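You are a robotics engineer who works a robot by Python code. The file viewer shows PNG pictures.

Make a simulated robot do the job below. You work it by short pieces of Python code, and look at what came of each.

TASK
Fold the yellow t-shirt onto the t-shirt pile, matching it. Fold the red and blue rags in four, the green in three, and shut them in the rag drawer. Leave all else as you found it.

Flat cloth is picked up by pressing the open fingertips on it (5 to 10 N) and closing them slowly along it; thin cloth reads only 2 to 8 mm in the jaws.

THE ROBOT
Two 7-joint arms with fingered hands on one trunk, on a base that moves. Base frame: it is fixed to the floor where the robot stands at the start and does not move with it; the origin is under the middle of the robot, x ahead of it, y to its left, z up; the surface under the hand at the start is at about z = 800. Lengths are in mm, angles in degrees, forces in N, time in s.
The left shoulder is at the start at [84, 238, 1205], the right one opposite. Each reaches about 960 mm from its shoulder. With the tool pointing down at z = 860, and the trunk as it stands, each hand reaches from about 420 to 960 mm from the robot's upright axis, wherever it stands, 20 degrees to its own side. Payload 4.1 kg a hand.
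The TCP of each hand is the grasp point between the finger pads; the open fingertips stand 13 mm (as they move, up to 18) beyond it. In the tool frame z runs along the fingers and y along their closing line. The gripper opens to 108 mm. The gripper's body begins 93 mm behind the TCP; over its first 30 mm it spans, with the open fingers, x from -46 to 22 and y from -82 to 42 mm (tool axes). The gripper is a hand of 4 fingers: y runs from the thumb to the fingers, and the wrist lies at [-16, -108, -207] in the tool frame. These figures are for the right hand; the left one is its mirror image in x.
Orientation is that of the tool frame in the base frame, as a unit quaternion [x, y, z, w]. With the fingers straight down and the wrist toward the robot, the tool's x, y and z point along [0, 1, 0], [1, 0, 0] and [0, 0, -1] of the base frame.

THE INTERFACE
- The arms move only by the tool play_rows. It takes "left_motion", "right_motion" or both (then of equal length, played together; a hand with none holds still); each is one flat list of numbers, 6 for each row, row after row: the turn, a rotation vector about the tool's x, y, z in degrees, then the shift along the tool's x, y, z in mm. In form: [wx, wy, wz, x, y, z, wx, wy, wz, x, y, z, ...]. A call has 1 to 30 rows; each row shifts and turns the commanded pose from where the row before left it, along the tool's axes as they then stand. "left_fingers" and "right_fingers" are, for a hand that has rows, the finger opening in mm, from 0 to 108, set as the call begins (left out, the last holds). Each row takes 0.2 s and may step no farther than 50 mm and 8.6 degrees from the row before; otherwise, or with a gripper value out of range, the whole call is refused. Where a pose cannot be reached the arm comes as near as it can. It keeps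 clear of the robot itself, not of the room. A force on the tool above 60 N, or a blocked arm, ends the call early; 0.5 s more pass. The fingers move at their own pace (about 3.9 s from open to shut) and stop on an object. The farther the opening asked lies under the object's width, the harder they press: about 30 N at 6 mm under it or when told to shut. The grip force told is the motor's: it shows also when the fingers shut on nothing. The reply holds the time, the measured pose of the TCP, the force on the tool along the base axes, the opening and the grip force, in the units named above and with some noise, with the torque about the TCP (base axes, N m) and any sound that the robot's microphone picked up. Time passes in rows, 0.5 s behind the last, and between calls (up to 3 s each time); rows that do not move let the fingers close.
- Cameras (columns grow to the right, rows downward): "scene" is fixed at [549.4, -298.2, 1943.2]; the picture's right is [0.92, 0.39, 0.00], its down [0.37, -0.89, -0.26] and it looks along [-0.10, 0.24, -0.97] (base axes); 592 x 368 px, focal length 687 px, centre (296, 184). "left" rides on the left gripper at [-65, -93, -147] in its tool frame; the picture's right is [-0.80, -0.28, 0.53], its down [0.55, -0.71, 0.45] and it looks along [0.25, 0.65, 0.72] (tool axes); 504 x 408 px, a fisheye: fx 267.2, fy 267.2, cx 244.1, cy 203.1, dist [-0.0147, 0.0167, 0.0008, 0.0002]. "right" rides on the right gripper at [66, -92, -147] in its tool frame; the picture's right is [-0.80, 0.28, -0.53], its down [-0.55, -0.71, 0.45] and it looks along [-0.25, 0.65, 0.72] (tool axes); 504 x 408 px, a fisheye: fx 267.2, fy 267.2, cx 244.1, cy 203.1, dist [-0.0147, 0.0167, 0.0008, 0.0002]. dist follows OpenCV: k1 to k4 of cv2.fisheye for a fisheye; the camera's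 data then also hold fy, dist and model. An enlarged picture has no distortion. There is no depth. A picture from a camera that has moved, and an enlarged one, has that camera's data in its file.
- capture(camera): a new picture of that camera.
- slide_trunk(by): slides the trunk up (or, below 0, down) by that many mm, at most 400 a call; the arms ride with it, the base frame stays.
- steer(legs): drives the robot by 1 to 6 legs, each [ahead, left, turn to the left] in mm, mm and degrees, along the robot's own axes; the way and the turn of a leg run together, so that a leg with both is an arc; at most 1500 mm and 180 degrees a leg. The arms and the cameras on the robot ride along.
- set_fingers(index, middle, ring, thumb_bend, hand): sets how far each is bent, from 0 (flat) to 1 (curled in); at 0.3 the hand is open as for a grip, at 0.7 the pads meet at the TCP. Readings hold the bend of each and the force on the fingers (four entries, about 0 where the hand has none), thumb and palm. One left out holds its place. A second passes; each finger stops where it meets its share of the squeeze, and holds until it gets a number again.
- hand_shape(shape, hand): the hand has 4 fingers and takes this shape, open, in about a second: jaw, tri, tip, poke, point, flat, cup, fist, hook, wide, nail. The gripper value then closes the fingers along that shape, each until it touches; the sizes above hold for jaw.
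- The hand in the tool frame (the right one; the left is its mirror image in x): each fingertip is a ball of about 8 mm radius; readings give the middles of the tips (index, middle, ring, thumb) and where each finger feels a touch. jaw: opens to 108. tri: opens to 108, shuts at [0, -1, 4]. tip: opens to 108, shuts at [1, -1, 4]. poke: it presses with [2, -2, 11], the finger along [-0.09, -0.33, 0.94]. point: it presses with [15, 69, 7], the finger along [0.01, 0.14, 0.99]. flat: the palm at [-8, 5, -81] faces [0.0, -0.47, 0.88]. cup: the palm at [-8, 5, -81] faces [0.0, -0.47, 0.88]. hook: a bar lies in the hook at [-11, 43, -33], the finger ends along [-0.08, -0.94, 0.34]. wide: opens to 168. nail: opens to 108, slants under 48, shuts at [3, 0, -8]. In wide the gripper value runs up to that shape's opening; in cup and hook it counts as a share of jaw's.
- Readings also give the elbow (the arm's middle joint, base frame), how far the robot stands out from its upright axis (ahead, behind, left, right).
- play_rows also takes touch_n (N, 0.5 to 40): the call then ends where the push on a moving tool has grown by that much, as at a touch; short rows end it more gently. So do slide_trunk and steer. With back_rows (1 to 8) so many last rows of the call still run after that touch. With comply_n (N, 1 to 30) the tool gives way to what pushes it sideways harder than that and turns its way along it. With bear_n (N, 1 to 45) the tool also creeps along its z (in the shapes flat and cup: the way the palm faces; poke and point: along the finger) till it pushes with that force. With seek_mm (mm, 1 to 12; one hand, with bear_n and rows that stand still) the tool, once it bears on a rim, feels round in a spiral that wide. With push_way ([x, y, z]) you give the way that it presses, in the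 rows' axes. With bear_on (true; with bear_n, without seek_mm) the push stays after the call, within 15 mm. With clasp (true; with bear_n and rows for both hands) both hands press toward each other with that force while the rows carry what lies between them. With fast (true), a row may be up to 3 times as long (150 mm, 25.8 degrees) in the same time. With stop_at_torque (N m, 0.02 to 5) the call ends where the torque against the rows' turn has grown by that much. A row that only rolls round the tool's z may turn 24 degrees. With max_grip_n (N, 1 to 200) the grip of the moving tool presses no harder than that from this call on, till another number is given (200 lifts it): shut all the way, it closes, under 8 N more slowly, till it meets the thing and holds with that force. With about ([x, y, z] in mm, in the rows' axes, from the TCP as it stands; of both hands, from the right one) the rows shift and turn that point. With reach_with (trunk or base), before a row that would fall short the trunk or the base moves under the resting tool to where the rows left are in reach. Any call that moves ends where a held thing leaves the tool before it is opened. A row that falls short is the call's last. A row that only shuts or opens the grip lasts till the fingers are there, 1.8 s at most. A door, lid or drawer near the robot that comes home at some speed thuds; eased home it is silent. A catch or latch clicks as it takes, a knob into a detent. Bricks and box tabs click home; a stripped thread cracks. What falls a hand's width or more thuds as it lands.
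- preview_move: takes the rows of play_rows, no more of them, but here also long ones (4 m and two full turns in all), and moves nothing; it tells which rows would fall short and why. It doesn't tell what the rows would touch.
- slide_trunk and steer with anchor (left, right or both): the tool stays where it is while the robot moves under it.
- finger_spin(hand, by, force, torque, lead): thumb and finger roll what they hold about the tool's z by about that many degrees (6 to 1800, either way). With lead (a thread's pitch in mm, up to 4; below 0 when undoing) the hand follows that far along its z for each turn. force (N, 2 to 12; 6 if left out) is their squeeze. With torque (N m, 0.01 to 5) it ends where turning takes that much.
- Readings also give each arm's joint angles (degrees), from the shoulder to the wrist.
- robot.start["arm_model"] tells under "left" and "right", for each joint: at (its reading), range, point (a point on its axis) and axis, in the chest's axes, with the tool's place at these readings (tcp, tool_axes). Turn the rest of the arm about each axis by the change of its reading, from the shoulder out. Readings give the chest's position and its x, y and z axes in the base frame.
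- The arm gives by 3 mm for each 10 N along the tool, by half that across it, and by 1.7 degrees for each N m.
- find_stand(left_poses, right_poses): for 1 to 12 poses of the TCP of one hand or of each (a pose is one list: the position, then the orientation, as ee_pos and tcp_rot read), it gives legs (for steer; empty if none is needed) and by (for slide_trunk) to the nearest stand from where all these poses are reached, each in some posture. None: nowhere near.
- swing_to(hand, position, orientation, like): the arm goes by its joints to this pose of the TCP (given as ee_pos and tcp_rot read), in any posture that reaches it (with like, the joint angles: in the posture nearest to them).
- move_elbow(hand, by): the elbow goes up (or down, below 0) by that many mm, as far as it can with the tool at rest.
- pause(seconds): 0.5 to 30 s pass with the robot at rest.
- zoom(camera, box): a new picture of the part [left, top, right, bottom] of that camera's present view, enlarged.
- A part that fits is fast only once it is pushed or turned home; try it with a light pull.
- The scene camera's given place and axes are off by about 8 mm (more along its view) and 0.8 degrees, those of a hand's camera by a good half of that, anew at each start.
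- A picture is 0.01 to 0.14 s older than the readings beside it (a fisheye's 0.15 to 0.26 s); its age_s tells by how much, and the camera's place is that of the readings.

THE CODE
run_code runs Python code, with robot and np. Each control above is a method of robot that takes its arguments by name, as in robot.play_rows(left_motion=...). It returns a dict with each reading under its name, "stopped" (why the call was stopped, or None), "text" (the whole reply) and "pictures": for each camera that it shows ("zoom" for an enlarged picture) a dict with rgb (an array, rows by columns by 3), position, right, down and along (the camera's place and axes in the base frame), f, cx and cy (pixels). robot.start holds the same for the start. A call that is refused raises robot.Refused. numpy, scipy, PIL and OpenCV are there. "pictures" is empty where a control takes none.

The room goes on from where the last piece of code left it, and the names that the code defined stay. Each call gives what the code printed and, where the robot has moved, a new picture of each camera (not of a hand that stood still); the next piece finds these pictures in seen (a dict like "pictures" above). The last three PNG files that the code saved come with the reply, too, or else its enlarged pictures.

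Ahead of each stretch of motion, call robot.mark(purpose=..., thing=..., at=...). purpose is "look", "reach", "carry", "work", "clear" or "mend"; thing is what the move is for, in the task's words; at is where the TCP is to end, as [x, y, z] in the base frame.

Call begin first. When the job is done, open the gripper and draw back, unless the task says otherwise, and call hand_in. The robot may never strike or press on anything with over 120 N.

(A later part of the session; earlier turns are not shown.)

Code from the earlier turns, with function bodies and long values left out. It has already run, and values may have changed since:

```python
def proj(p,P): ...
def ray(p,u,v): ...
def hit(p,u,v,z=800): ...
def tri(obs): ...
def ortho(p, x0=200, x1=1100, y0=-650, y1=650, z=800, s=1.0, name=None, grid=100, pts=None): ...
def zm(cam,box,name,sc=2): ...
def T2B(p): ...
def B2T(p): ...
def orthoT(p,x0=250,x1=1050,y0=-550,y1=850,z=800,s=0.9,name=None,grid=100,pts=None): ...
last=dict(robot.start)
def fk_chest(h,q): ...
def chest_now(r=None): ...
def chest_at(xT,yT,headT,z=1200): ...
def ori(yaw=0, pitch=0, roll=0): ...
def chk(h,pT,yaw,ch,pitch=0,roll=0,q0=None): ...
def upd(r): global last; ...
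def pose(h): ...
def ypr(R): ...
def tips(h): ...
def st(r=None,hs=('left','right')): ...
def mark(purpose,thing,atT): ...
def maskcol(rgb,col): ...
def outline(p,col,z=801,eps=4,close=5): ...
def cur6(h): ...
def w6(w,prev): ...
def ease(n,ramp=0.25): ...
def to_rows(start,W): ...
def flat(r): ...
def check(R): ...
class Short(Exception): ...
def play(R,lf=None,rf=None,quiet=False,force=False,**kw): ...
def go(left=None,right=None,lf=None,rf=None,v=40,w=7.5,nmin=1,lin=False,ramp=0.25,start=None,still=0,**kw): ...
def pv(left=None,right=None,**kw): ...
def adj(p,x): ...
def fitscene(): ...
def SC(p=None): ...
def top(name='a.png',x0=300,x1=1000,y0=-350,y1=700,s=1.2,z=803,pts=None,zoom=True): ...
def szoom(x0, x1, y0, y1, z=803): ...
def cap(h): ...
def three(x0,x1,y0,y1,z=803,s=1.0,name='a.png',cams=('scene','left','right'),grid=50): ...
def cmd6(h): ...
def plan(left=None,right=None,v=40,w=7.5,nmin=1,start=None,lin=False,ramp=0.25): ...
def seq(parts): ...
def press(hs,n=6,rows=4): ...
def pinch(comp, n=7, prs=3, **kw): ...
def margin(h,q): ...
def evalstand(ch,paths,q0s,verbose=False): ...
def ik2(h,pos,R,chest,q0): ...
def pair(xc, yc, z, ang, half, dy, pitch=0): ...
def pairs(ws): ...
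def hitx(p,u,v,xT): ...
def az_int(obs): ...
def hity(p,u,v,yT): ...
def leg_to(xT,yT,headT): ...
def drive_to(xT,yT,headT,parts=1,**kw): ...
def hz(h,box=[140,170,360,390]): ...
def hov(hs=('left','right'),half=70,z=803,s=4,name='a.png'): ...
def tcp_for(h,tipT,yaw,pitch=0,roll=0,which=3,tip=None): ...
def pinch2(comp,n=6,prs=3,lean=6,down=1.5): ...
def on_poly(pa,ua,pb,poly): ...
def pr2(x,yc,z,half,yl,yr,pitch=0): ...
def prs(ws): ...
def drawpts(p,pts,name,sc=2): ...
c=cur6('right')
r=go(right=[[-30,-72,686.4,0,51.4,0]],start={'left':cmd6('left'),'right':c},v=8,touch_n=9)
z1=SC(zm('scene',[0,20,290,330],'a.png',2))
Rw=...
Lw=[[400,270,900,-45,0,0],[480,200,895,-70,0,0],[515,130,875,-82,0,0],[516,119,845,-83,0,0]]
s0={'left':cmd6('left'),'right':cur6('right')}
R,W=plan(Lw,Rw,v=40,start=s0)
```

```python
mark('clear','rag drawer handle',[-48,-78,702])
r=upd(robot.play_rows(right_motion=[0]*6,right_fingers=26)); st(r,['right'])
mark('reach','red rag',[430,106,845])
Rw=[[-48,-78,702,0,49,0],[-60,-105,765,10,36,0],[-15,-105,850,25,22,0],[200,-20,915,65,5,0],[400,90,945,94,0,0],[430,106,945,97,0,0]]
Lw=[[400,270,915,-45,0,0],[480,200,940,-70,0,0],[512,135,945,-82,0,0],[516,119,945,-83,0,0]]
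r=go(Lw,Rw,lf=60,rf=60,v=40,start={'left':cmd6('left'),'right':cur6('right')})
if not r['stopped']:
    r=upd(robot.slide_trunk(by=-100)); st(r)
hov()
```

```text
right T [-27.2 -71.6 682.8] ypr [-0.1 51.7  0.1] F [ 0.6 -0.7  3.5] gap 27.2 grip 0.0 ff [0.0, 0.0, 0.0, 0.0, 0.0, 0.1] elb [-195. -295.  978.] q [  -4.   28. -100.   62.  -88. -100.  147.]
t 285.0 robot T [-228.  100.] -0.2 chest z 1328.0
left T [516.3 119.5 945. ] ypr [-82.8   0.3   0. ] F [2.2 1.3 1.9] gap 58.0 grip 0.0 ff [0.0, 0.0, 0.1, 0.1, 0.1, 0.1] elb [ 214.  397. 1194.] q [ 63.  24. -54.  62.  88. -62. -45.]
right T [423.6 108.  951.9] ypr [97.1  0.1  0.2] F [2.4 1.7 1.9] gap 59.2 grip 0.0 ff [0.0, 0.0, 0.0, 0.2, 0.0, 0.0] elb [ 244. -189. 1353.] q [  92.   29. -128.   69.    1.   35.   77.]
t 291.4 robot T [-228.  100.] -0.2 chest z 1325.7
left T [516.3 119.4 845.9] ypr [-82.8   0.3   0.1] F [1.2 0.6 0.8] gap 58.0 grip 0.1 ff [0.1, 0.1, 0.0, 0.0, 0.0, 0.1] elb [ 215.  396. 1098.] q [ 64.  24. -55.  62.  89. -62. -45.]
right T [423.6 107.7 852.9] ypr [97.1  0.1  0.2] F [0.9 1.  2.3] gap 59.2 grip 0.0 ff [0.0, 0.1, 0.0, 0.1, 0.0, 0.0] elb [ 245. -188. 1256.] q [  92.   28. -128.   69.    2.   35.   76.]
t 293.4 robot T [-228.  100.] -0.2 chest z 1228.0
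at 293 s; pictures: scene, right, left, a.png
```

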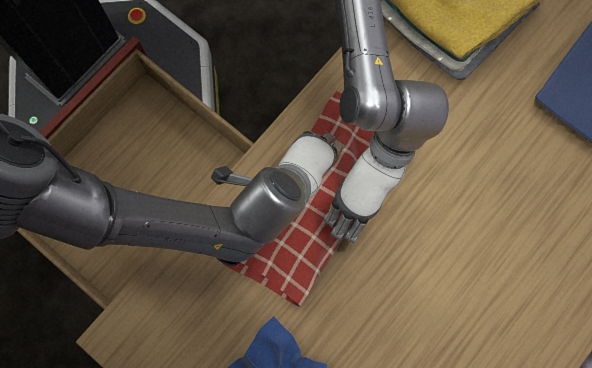

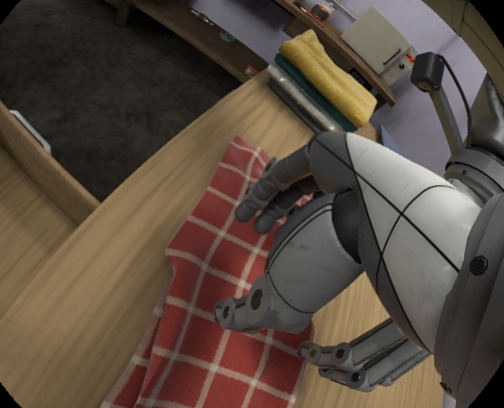

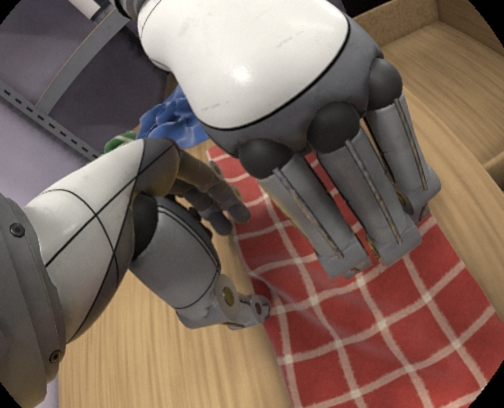

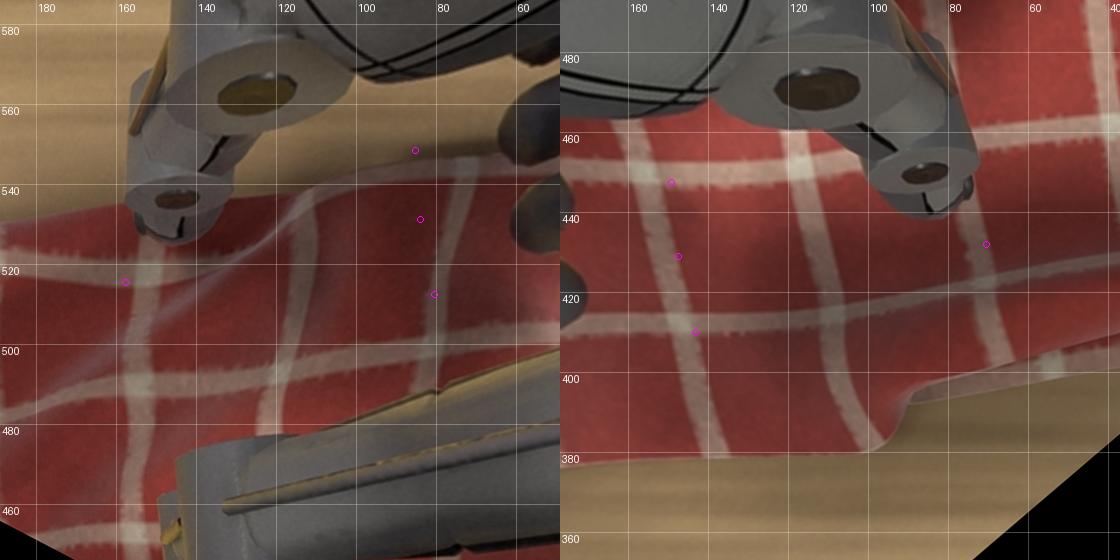

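```python
mark('reach','red rag',[426,105,815])
r=go([[514,117,815.5,-83,0.5,0]],[[426,105,815.5,97,0.5,0]],v=14)
r=pinch({'left':0,'right':0},n=7.5)
l,rr=cur6('left'),cur6('right')
mark('work','red rag',[426,105,865])
r=go([[l[0],l[1],865,-83,0,0]],[[rr[0],rr[1],865,97,0,0]],v=12)
```

```text
left T [514.4 117.1 815.3] ypr [-83.3   0.4  -0.1] F [1.7 0.9 2.8] gap 57.6 grip 0.1 ff [0.0, 0.0, 0.0, 0.0, 0.1, 0.0] elb [ 211.  383. 1085.] q [ 62.  22. -55.  58.  89. -60. -49.]
right T [425.7 105.1 815.3] ypr [97.1  0.4 -0.1] F [ 2.2 -0.2  2.9] gap 59.2 grip 0.1 ff [0.1, 0.0, 0.1, 0.0, 0.1, 0.0] elb [ 244. -185. 1222.] q [  87.   27. -128.   65.    2.   35.   74.]
t 294.6 robot T [-228.  100.] -0.2 chest z 1228.2
left T [512.7 115.5 815.1] ypr [-83.4   0.4  -0.1] F [-0.5 -0.1  7.4] gap 0.0 grip 30.3 ff [0.1, 0.1, 0.0, 0.0, 0.0, 0.0] elb [ 211.  381. 1084.] q [ 62.  21. -55.  57.  89. -60. -50.]
right T [427.  106.1 814.7] ypr [97.2  0.3 -0.3] F [4.1 2.6 7.8] gap 0.0 grip 29.9 ff [0.1, 0.0, 0.0, 0.0, 0.1, 0.0] elb [ 244. -183. 1220.] q [  87.   26. -128.   64.    2.   35.   74.]
t 301.1 robot T [-228.  100.] -0.2 chest z 1228.2
left tips [[504.0, 111.0, 810.0], [526.0, 116.0, 810.0], [541.0, 120.0, 816.0], [511.0, 126.0, 812.0]]
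right tips [[417.0, 106.0, 811.0], [439.0, 111.0, 811.0], [454.0, 109.0, 815.0], [428.0, 95.0, 812.0]]
left T [512.7 116.4 865.4] ypr [-82.8   0.   -0.1] F [-3.7 -1.   0.5] gap 0.0 grip 29.6 ff [0.0, 0.1, 0.0, 0.1, 0.0, 0.0] elb [ 215.  402. 1103.] q [ 64.  25. -54.  65.  88. -63. -42.]
right T [427.1 105.3 865.3] ypr [96.7  0.1  0.1] F [ 4.8  1.8 -0.9] gap 0.0 grip 30.1 ff [0.0, 0.0, 0.0, 0.0, 0.0, 0.1] elb [ 244. -191. 1264.] q [  92.   29. -128.   70.    2.   36.   78.]
t 302.8 robot T [-228.  100.] -0.2 chest z 1228.1
at 303 s; pictures: scene, right, left
```

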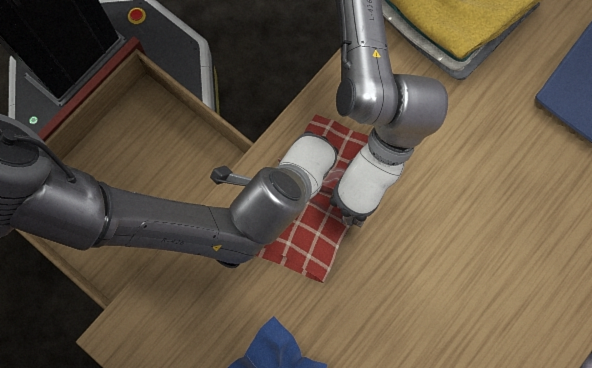

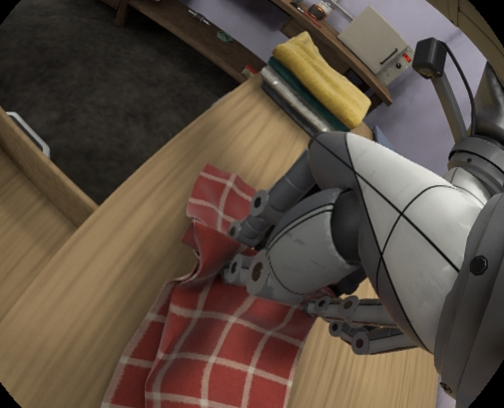

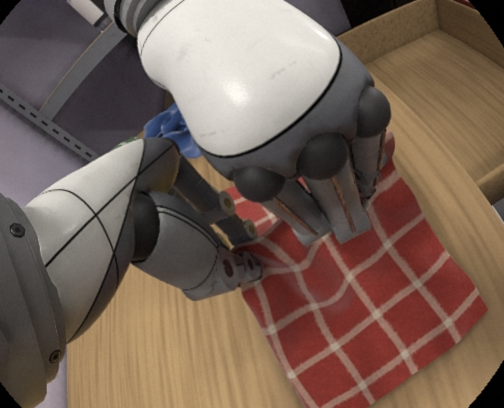

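```python
a=zm('right',[70,140,340,408],'a.png',2)
b=zm('left',[200,150,500,408],'b.png',2)
```

```text
at 303 s; pictures: a.png, b.png
```

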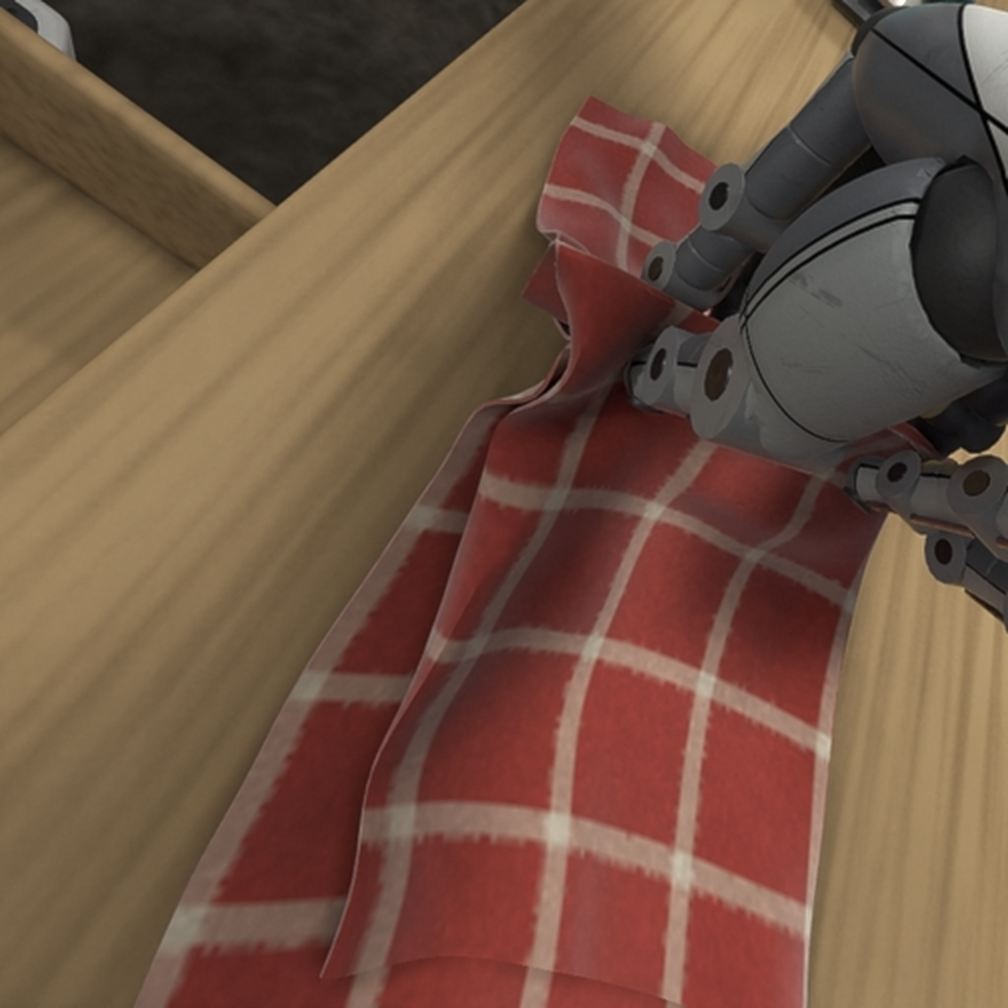

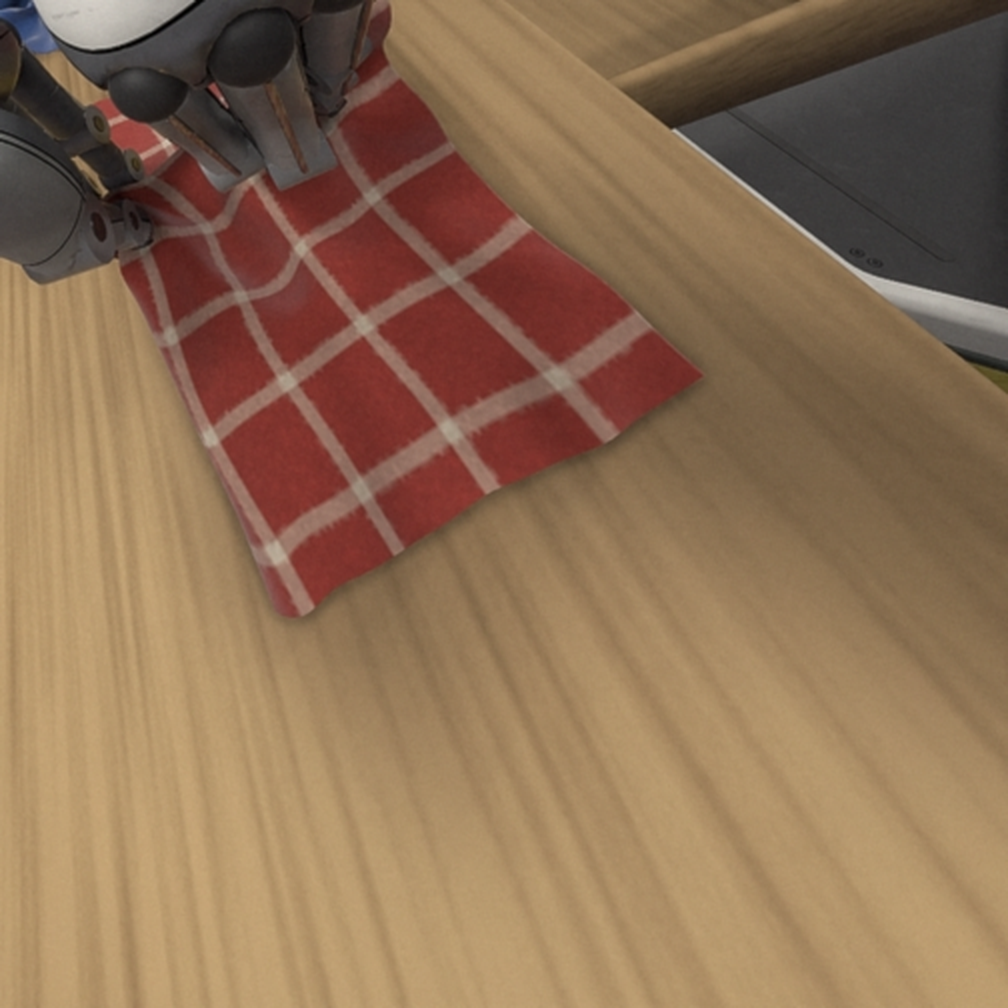

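```python
mark('work','red rag',[400,105,1010])
r=go([[511,116,930,-83,0,0],[508,115,985,-84,0,0],[470,100,1010,-90,0,0]],[[428,105.5,930,97,0,0],[425,106,985,96,0,0],[386.5,100,1010,90,0,0]],v=22,still=3)
a=zm('right',[70,140,340,408],'a.png',2)
b=zm('left',[200,150,500,408],'b.png',2)
```

```text
left T [ 469.8  100.4 1010.6] ypr [-90.   -0.1   0.2] F [-0.2  1.1  0.2] gap 0.0 grip 29.9 ff [0.0, 0.0, 0.0, 0.0, 0.1, 0.0] elb [ 226.  435. 1166.] q [ 71.  32. -50.  82.  93. -73. -33.]
right T [ 386.1   98.5 1010.4] ypr [90.4  0.1 -0.2] F [4.  2.8 1.7] gap 0.0 grip 30.0 ff [0.0, 0.0, 0.0, 0.0, 0.1, 0.1] elb [ 207. -230. 1395.] q [ 110.   41. -129.   91.   -1.   29.   91.]
t 306.1 robot T [-228.  100.] -0.2 chest z 1228.1
at 307 s; pictures: scene, right, left, a.png, b.png
```

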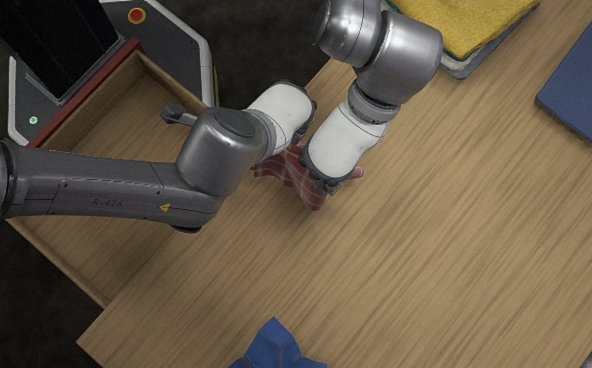

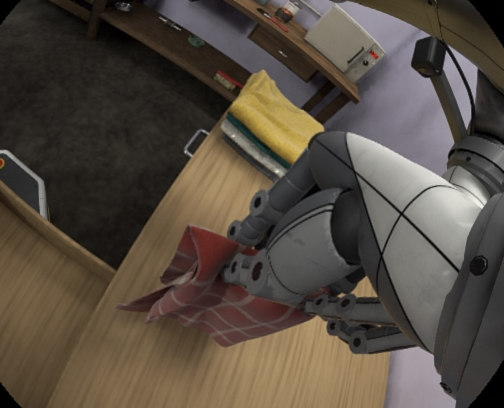

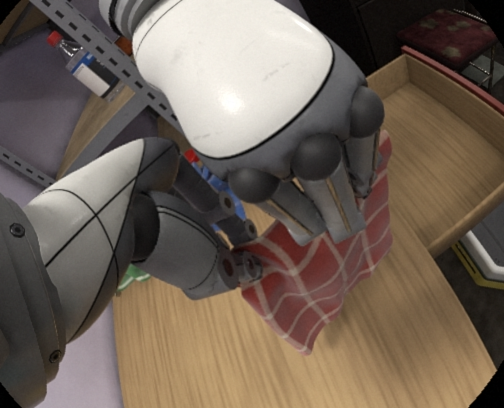

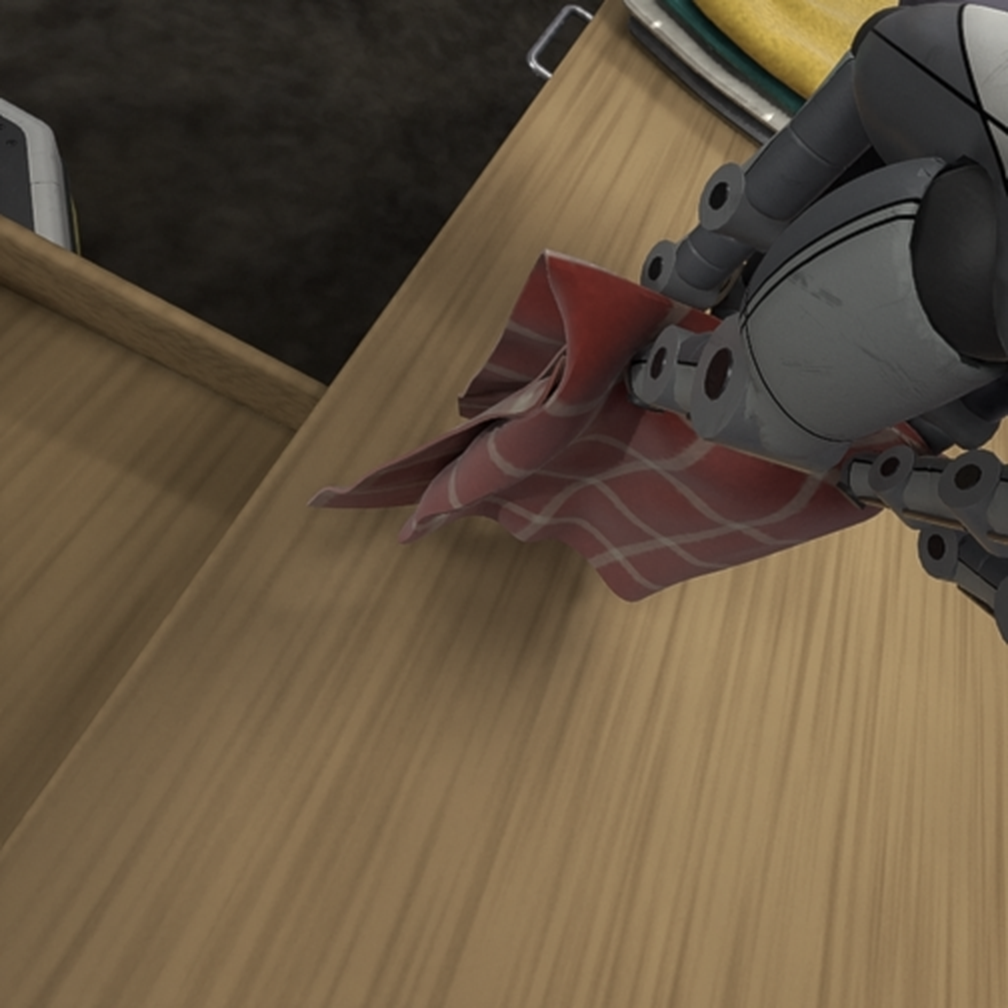

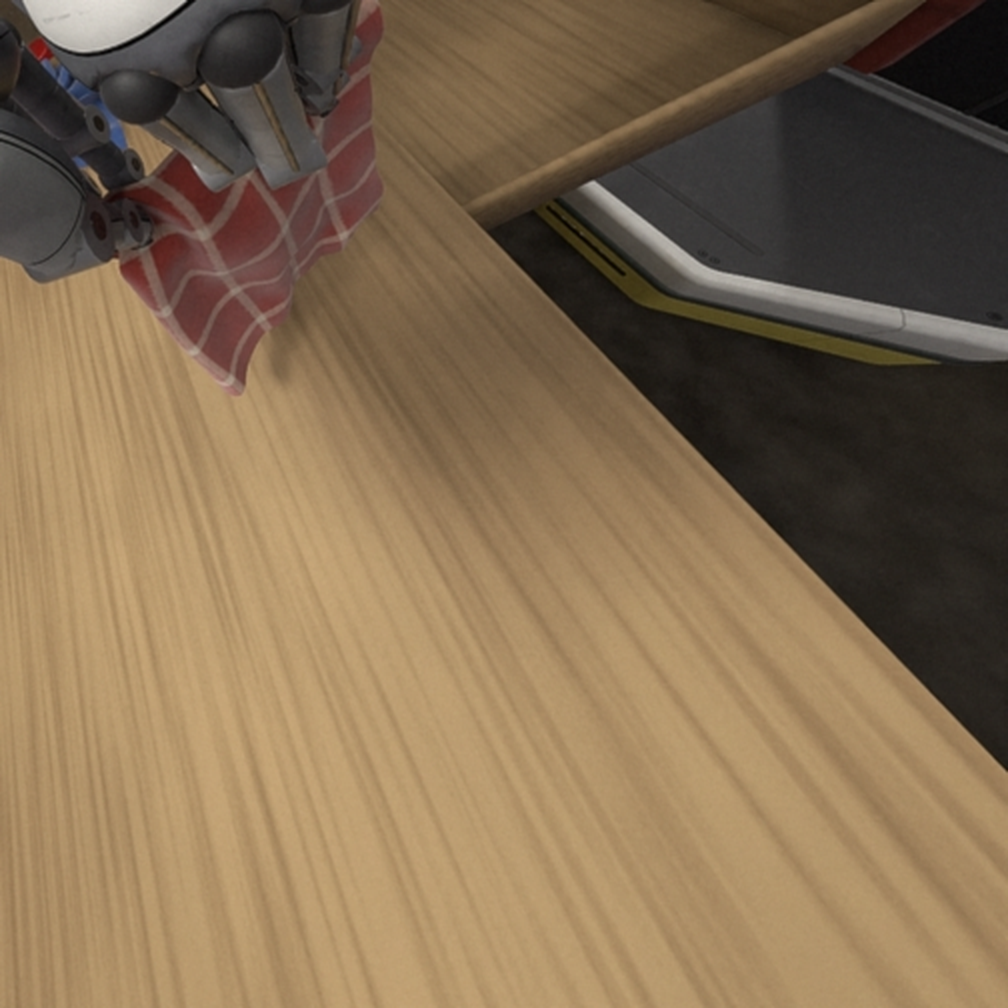

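```python
a=zm('right',[105,215,255,365],'a.png',2)
s_=SC(zm('scene',[240,125,380,225],'b.png',2))
```

```text
at 307 s; pictures: a.png, b.png
```

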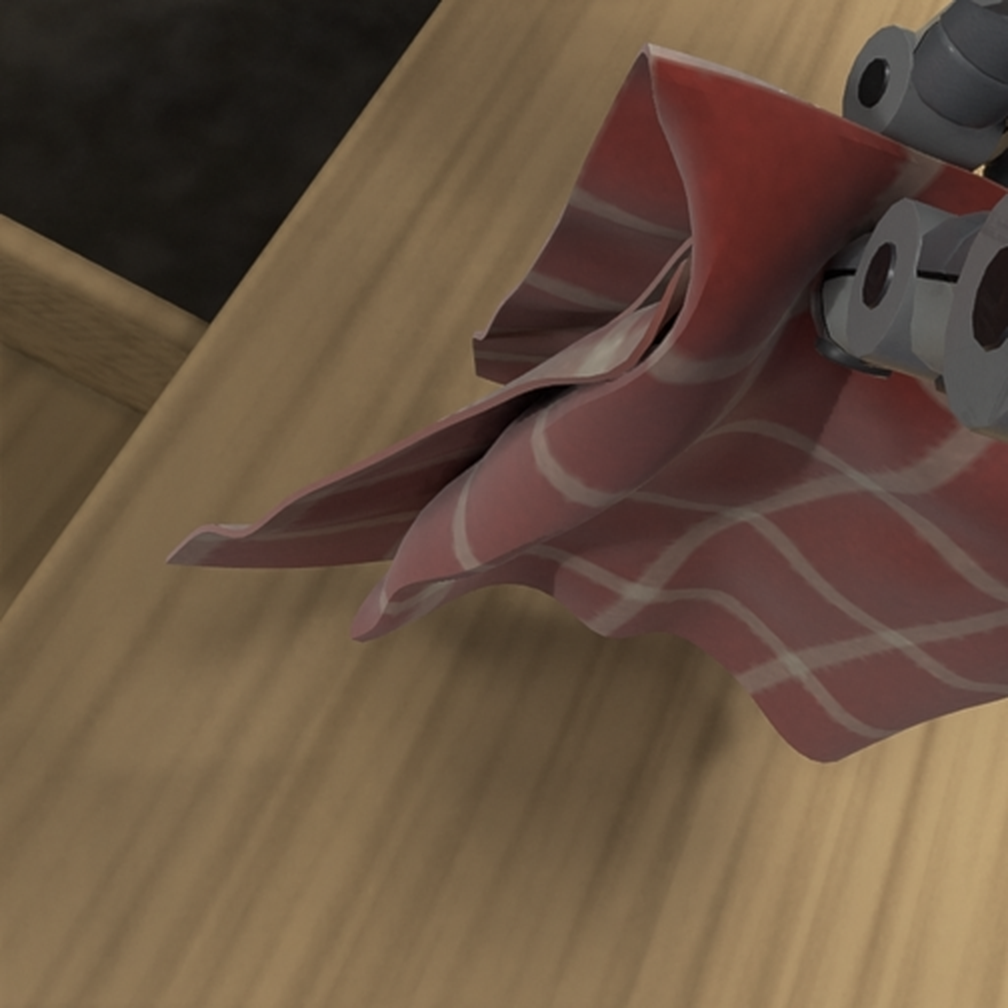

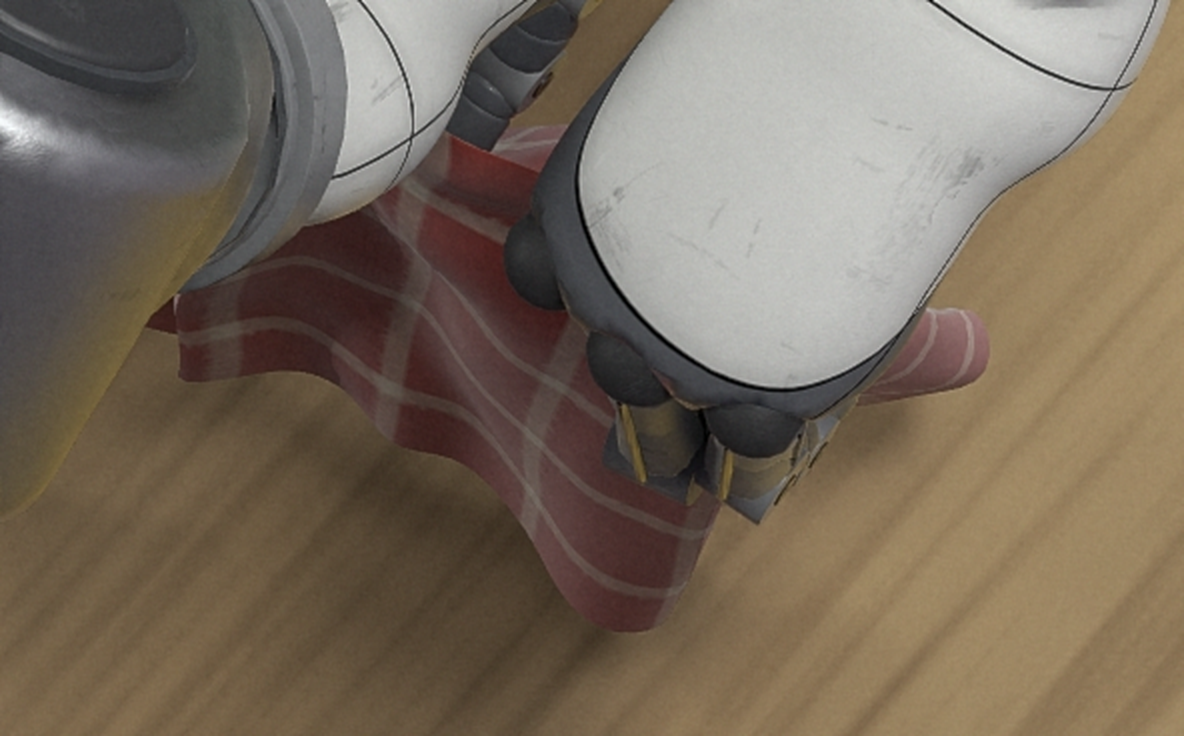

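```python
b=zm('left',[365,35,455,125],'a.png',2)
s_=SC(zm('scene',[0,170,120,290],'b.png',2))
```

```text
at 307 s; pictures: a.png, b.png
```

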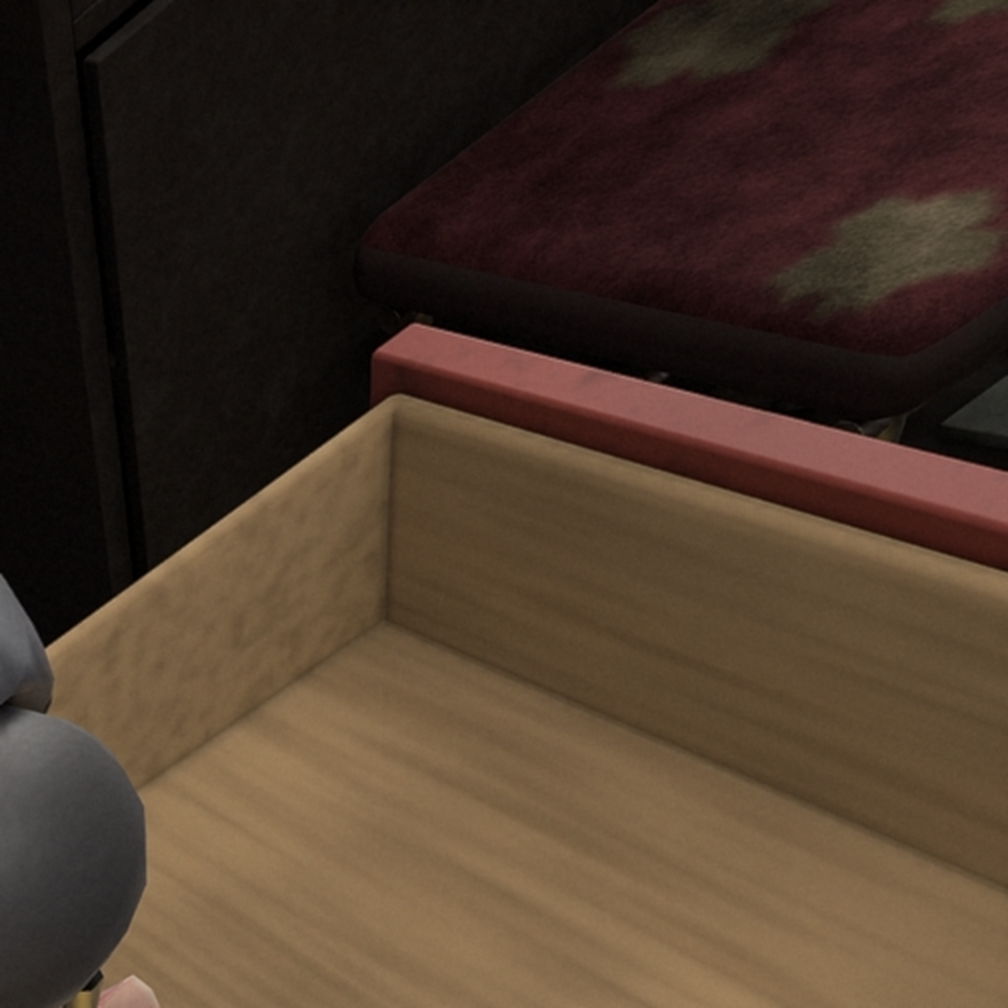

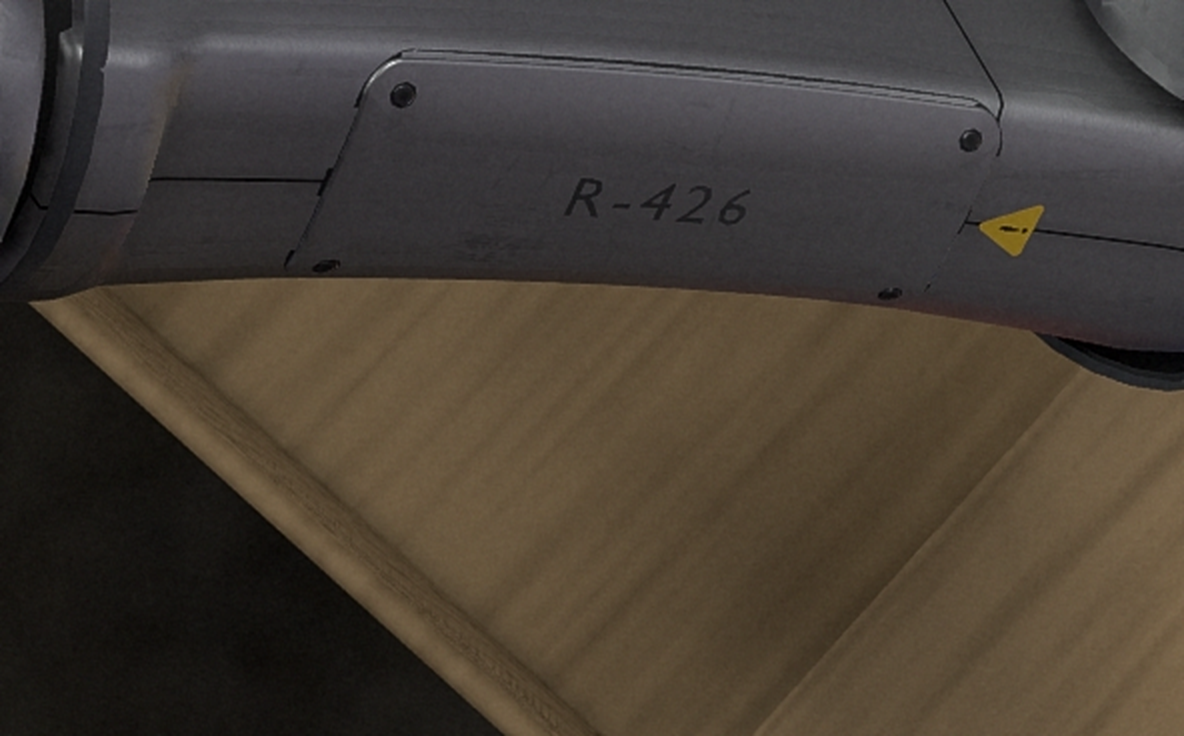

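```python
X,res=tri([(b,386/2,622/2),(z1,27/2,452/2)]); print('floor corner',B2T(X).round(),res)
print('wall top',hitx(b,393/2,408/2,B2T(X)[0]).round(), 'front top', hitx(b,374/2,353/2,B2T(X)[0]-8).round())
for bx,by,cz in [(-228,-130,1228),(-228,-130,1130),(-260,-130,1228)]:
    print(bx,by,cz); ql=last['left_joint angles']; qr=last['right_joint angles']
    for y,z,p in [(-130,1010,0),(-315,890,0),(-190,770,10),(-95,697,20)]:
        ql=chk('left',[245,y,z],-90,chest_at(bx,by,0,cz),pitch=p,q0=ql); qr=chk('right',[161.5,y,z],90,chest_at(bx,by,0,cz),pitch=-p,q0=qr)
```

```text
floor corner [  22. -259.  676.] [6.4 6.4]
wall top [  22. -268.  756.] front top [  14. -287.  765.]
-228 -130 1228
left [245, -130, 1010] -90 err 0 0 [ 56.  41. -48. 130.  79. -75.   1.] elbow [ 169.  288. 1101.] wrist [ 261.  -22. 1217.]
right [161.5, -130, 1010] 90 err 0 0 [ 117.   48. -132.  129.  -27.    1.  120.] elbow [ 174. -485. 1444.] wrist [ 178. -238. 1217.]
left [245, -315, 890] -90 err 0 0 [ 56.  14. -65. 106.  57. -67.   3.] elbow [ 183.  121. 1030.] wrist [ 261. -207. 1097.]
right [161.5, -315, 890] 90 err 0 0 [  87.   74. -127.  123.  -50.   14.  106.] elbow [  92. -666. 1309.] wrist [ 178. -423. 1097.]
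left [245, -190, 770] -90 err 0 0 [ 38.  31. -65. 110.  60. -48. -19.] elbow [ 99. 254. 974.] wrist [261. -48. 955.]
right [161.5, -190, 770] 90 err 0 0 [  91.   34. -142.  116.  -18.  -15.   96.] elbow [ 237. -453. 1262.] wrist [ 178. -261.  993.]
left [245, -95, 697] -90 err 0 0 [ 25.  38. -55. 101.  86. -42. -56.] elbow [ 26. 309. 953.] wrist [261.  77. 854.]
right [161.5, -95, 697] 90 err 0 0 [  88.   12. -138.  106.   23.  -22.   71.] elbow [ 242. -318. 1202.] wrist [ 178. -126.  928.]
-228 -130 1130
left [245, -130, 1010] -90 err 0 0 [ 68.  45. -44. 130.  92. -76.   5.] elbow [ 194.  289. 1085.] wrist [ 261.  -22. 1217.]
right [161.5, -130, 1010] 90 err 0 0 [ 127.   55. -126.  129.  -29.   15.  129.] elbow [ 121. -514. 1398.] wrist [ 178. -238. 1217.]
left [245, -315, 890] -90 err 0 0 [ 67.  18. -62. 112.  67. -69.  10.] elbow [ 222.  123. 1011.] wrist [ 261. -207. 1097.]
right [161.5, -315, 890] 90 err 0 0 [  99.   82. -125.  128.  -50.   25.  114.] elbow [  48. -679. 1267.] wrist [ 178. -423. 1097.]
left [245, -190, 770] -90 err 0 0 [ 46.  36. -63. 120.  63. -52.  -8.] elbow [135. 271. 927.] wrist [261. -48. 955.]
right [161.5, -190, 770] 90 err 0 0 [ 108.   36. -145.  122.  -38.   -8.  124.] elbow [ 221. -434. 1275.] wrist [ 178. -261.  993.]
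left [245, -95, 697] -90 err 0 0 [ 32.  46. -57. 115.  83. -40. -39.] elbow [ 53. 346. 908.] wrist [261.  77. 854.]
right [161.5, -95, 697] 90 err 0 0 [ 110.    8. -145.  108.  -20.   -8.  128.] elbow [ 224. -255. 1235.] wrist [ 178. -126.  928.]
-260 -130 1228
left [245, -130, 1010] -90 err 0 0 [ 58.  41. -49. 124.  81. -73.  -4.] elbow [ 145.  285. 1115.] wrist [ 261.  -22. 1217.]
right [161.5, -130, 1010] 90 err 0 0 [ 114.   49. -129.  123.  -30.    7.  122.] elbow [ 146. -495. 1429.] wrist [ 178. -238. 1217.]
left [245, -315, 890] -90 err 0 0 [ 58.  15. -65. 101.  62. -65.  -1.] elbow [ 161.  118. 1047.] wrist [ 261. -207. 1097.]
right [161.5, -315, 890] 90 err 0 0 [  86.   73. -125.  119.  -44.   17.  100.] elbow [  69. -660. 1305.] wrist [ 178. -423. 1097.]
left [245, -190, 770] -90 err 0 0 [ 41.  30. -64. 104.  66. -47. -23.] elbow [ 83. 245. 985.] wrist [261. -48. 955.]
right [161.5, -190, 770] 90 err 0 0 [  92.   34. -141.  109.  -28.   -7.  107.] elbow [ 205. -450. 1267.] wrist [ 178. -261.  993.]
left [245, -95, 697] -90 err 0 0 [ 28.  35. -52.  95.  90. -45. -60.] elbow [ 11. 292. 953.] wrist [261.  77. 854.]
right [161.5, -95, 697] 90 err 0 0 [  94.    8. -145.   97.    4.   -9.   96.] elbow [ 207. -284. 1226.] wrist [ 178. -126.  928.]
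at 307 s; pictures: none, as the robot has not moved
```

```python
b2=zm('left',[290,-120,560,150],'a.png',2)
for uv in [(360,250),(905,355)]:
    for z in (400,450,500,600): print(uv,z,B2T(hit(b,uv[0]/2,uv[1]/2,z)).round())
print(B2T(b['position']))
```

```text
Traceback (most recent call last):
  File "code111", line 1, in <module>
    b2=zm('left',[290,-120,560,150],'a.png',2)
  File "code4", line 3, in zm
    z=robot.zoom(camera=cam,box=box); p=z['pictures']['zoom']
Refused: -120 is not a number from 0 to 408
at 307 s; pictures: none, as the robot has not moved
```

```python
b2=zm('left',[290,0,504,150],'a.png',2)
for uv in [(360,250),(905,355)]:
    for z in (400,450,500,600): print(uv,z,B2T(hit(b,uv[0]/2,uv[1]/2,z)).round())
print(B2T(b['position']))
```

```text
(360, 250) 400 [-420. -835.  400.]
(360, 250) 450 [-365. -767.  450.]
(360, 250) 500 [-311. -699.  500.]
(360, 250) 600 [-203. -564.  600.]
(905, 355) 400 [-425. -457.  400.]
(905, 355) 450 [-371. -415.  450.]
(905, 355) 500 [-316. -372.  500.]
(905, 355) 600 [-207. -286.  600.]
[ 403.82738598  192.17828268 1159.2       ]
at 307 s; pictures: a.png
```

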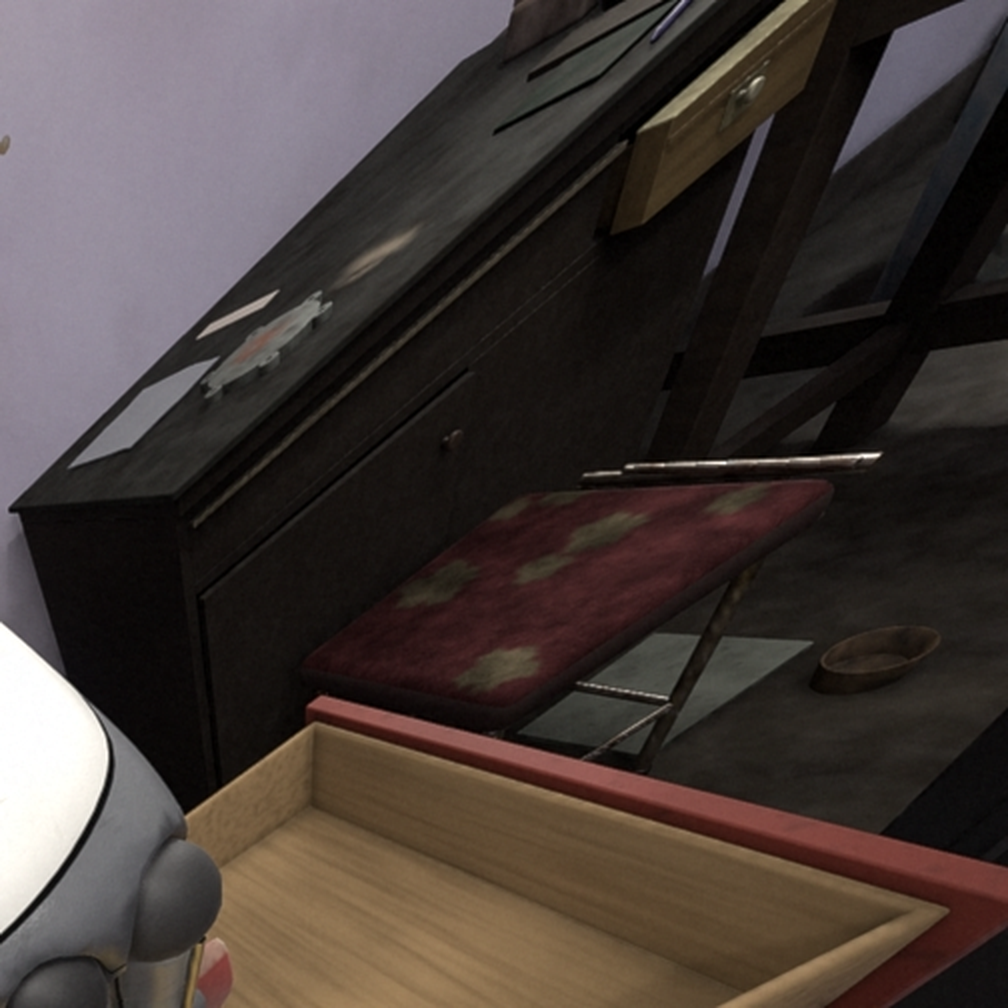

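```python
def duo(ws,sep=83.5):
    # ws: (far x, y, z, lean) ; lean>0: wrists lead toward -y ; left hand far, right hand near
    return [[x,y,z,-90,-p,0] for x,y,z,p in ws],[[x-sep,y,z,90,p,0] for x,y,z,p in ws]
mark('carry','red rag',[161,-44,699])
L1,R1=duo([(350,150,995,0),(260,188,945,0),(245,188,870,0)])
L2,R2=duo([(245,125,825,4),(245,50,768,10),(245,-5,725,16),(245,-42,702,20)])
R=seq([dict(left=L1,right=R1,v=32),dict(left=L2,right=R2,v=20)])
print(len(R['left']),check(R)[0])
r=play(R)
print(r['stopped'])
a=zm('right',[70,140,340,408],'a.png',2)
b=zm('left',[200,150,500,408],'b.png',2)
```

```text
33 []
left T [243.9 -43.1 702.1] ypr [-90.2 -20.1  -0.3] F [-2.7  0.9  0.5] gap 0.0 grip 30.2 ff [0.0, 0.0, 0.0, 0.1, 0.0, 0.0] elb [148. 310. 981.] q [ 50.   7. -77.  86.  50. -69.  -4.]
right T [158.7 -41.9 703.1] ypr [89.9 19.7  0.2] F [4.4 2.5 0.8] gap 0.0 grip 30.0 ff [0.0, 0.0, 0.0, 0.0, 0.1, 0.1] elb [  15. -440. 1053.] q [ 32.  59. -87.  99. -30.  23.  60.]
t 314.3 robot T [-228.  100.] -0.2 chest z 1227.4
None
at 314 s; pictures: scene, right, left, a.png, b.png
```

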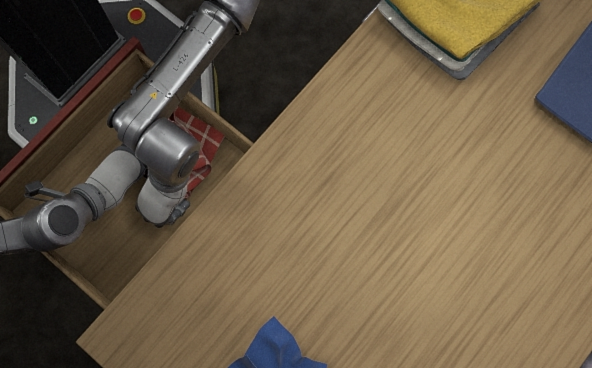

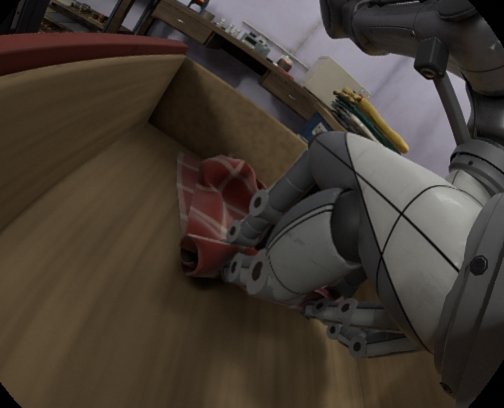

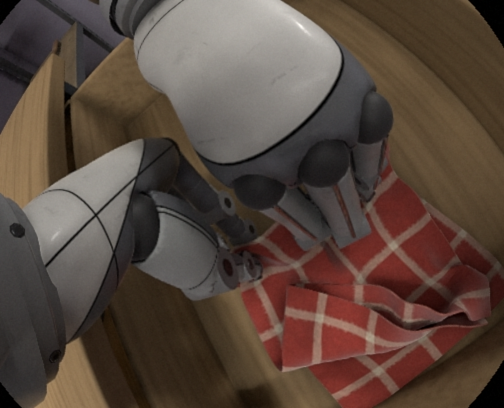

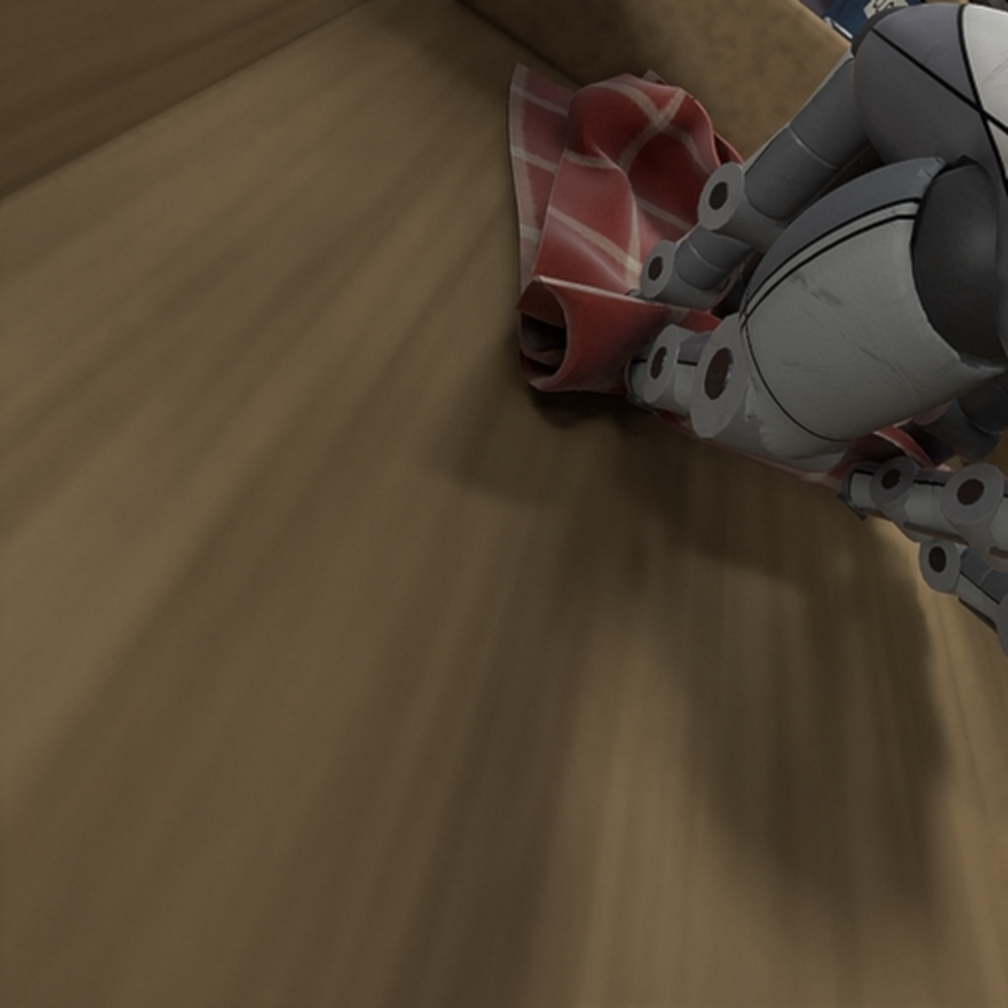

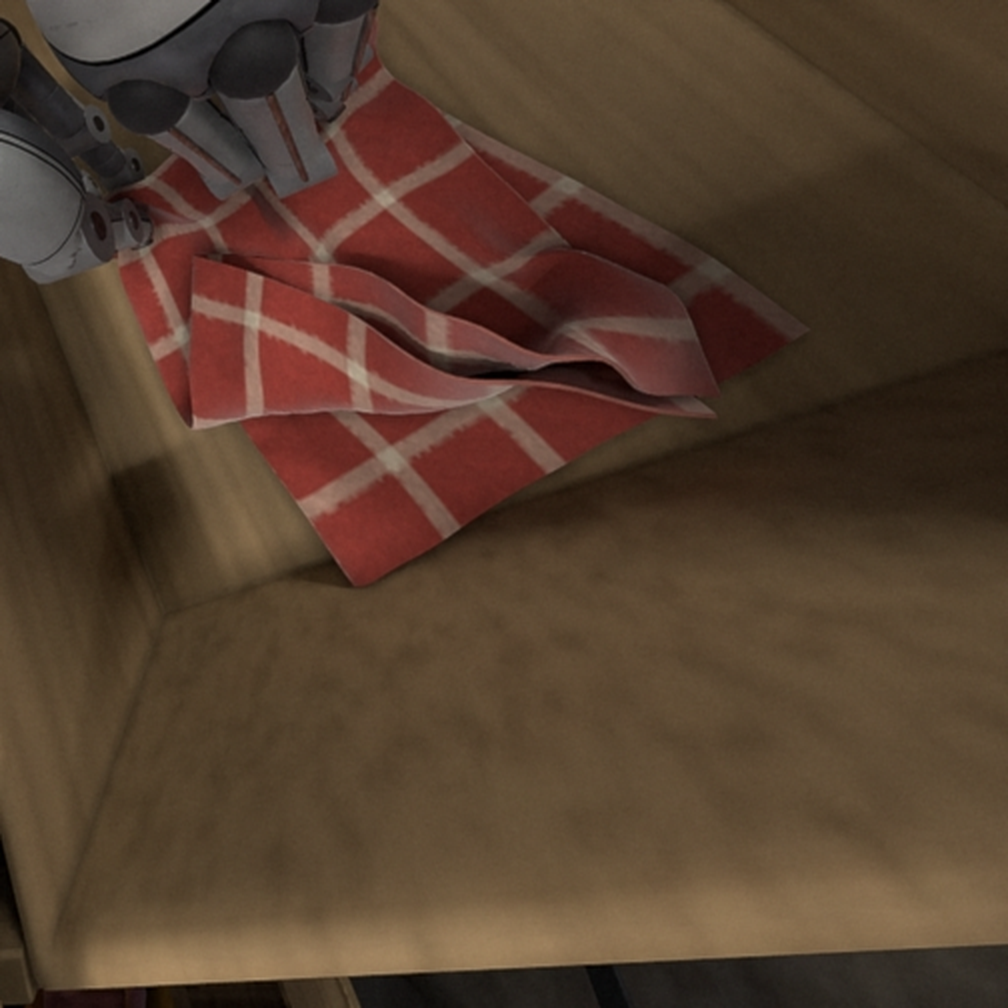

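```python
mark('mend','red rag',[161,45,828])
L1,R1=duo([(245,-25,750,16),(245,10,800,10),(245,45,828,4)])
r=go(L1,R1,v=26,still=2)
a=zm('right',[70,140,340,408],'a.png',2)
b=zm('left',[200,150,500,408],'b.png',2)
```

```text
left T [244.8  46.1 828.5] ypr [-90.   -4.    0.3] F [-1.6  0.4  1.1] gap 0.0 grip 30.2 ff [0.0, 0.0, 0.0, 0.1, 0.0, 0.0] elb [ 140.  460. 1004.] q [ 45.  29. -64. 117.  57. -68.  -5.]
right T [162.2  45.6 828.2] ypr [89.9  4.4  0.1] F [ 4.1  2.1 -2. ] gap 0.0 grip 29.9 ff [0.0, 0.1, 0.1, 0.0, 0.0, 0.0] elb [ 194. -332. 1245.] q [  83.   50. -129.  121.  -30.   -8.   95.]
t 316.8 robot T [-228.  100.] -0.2 chest z 1227.4
at 317 s; pictures: scene, right, left, a.png, b.png
```

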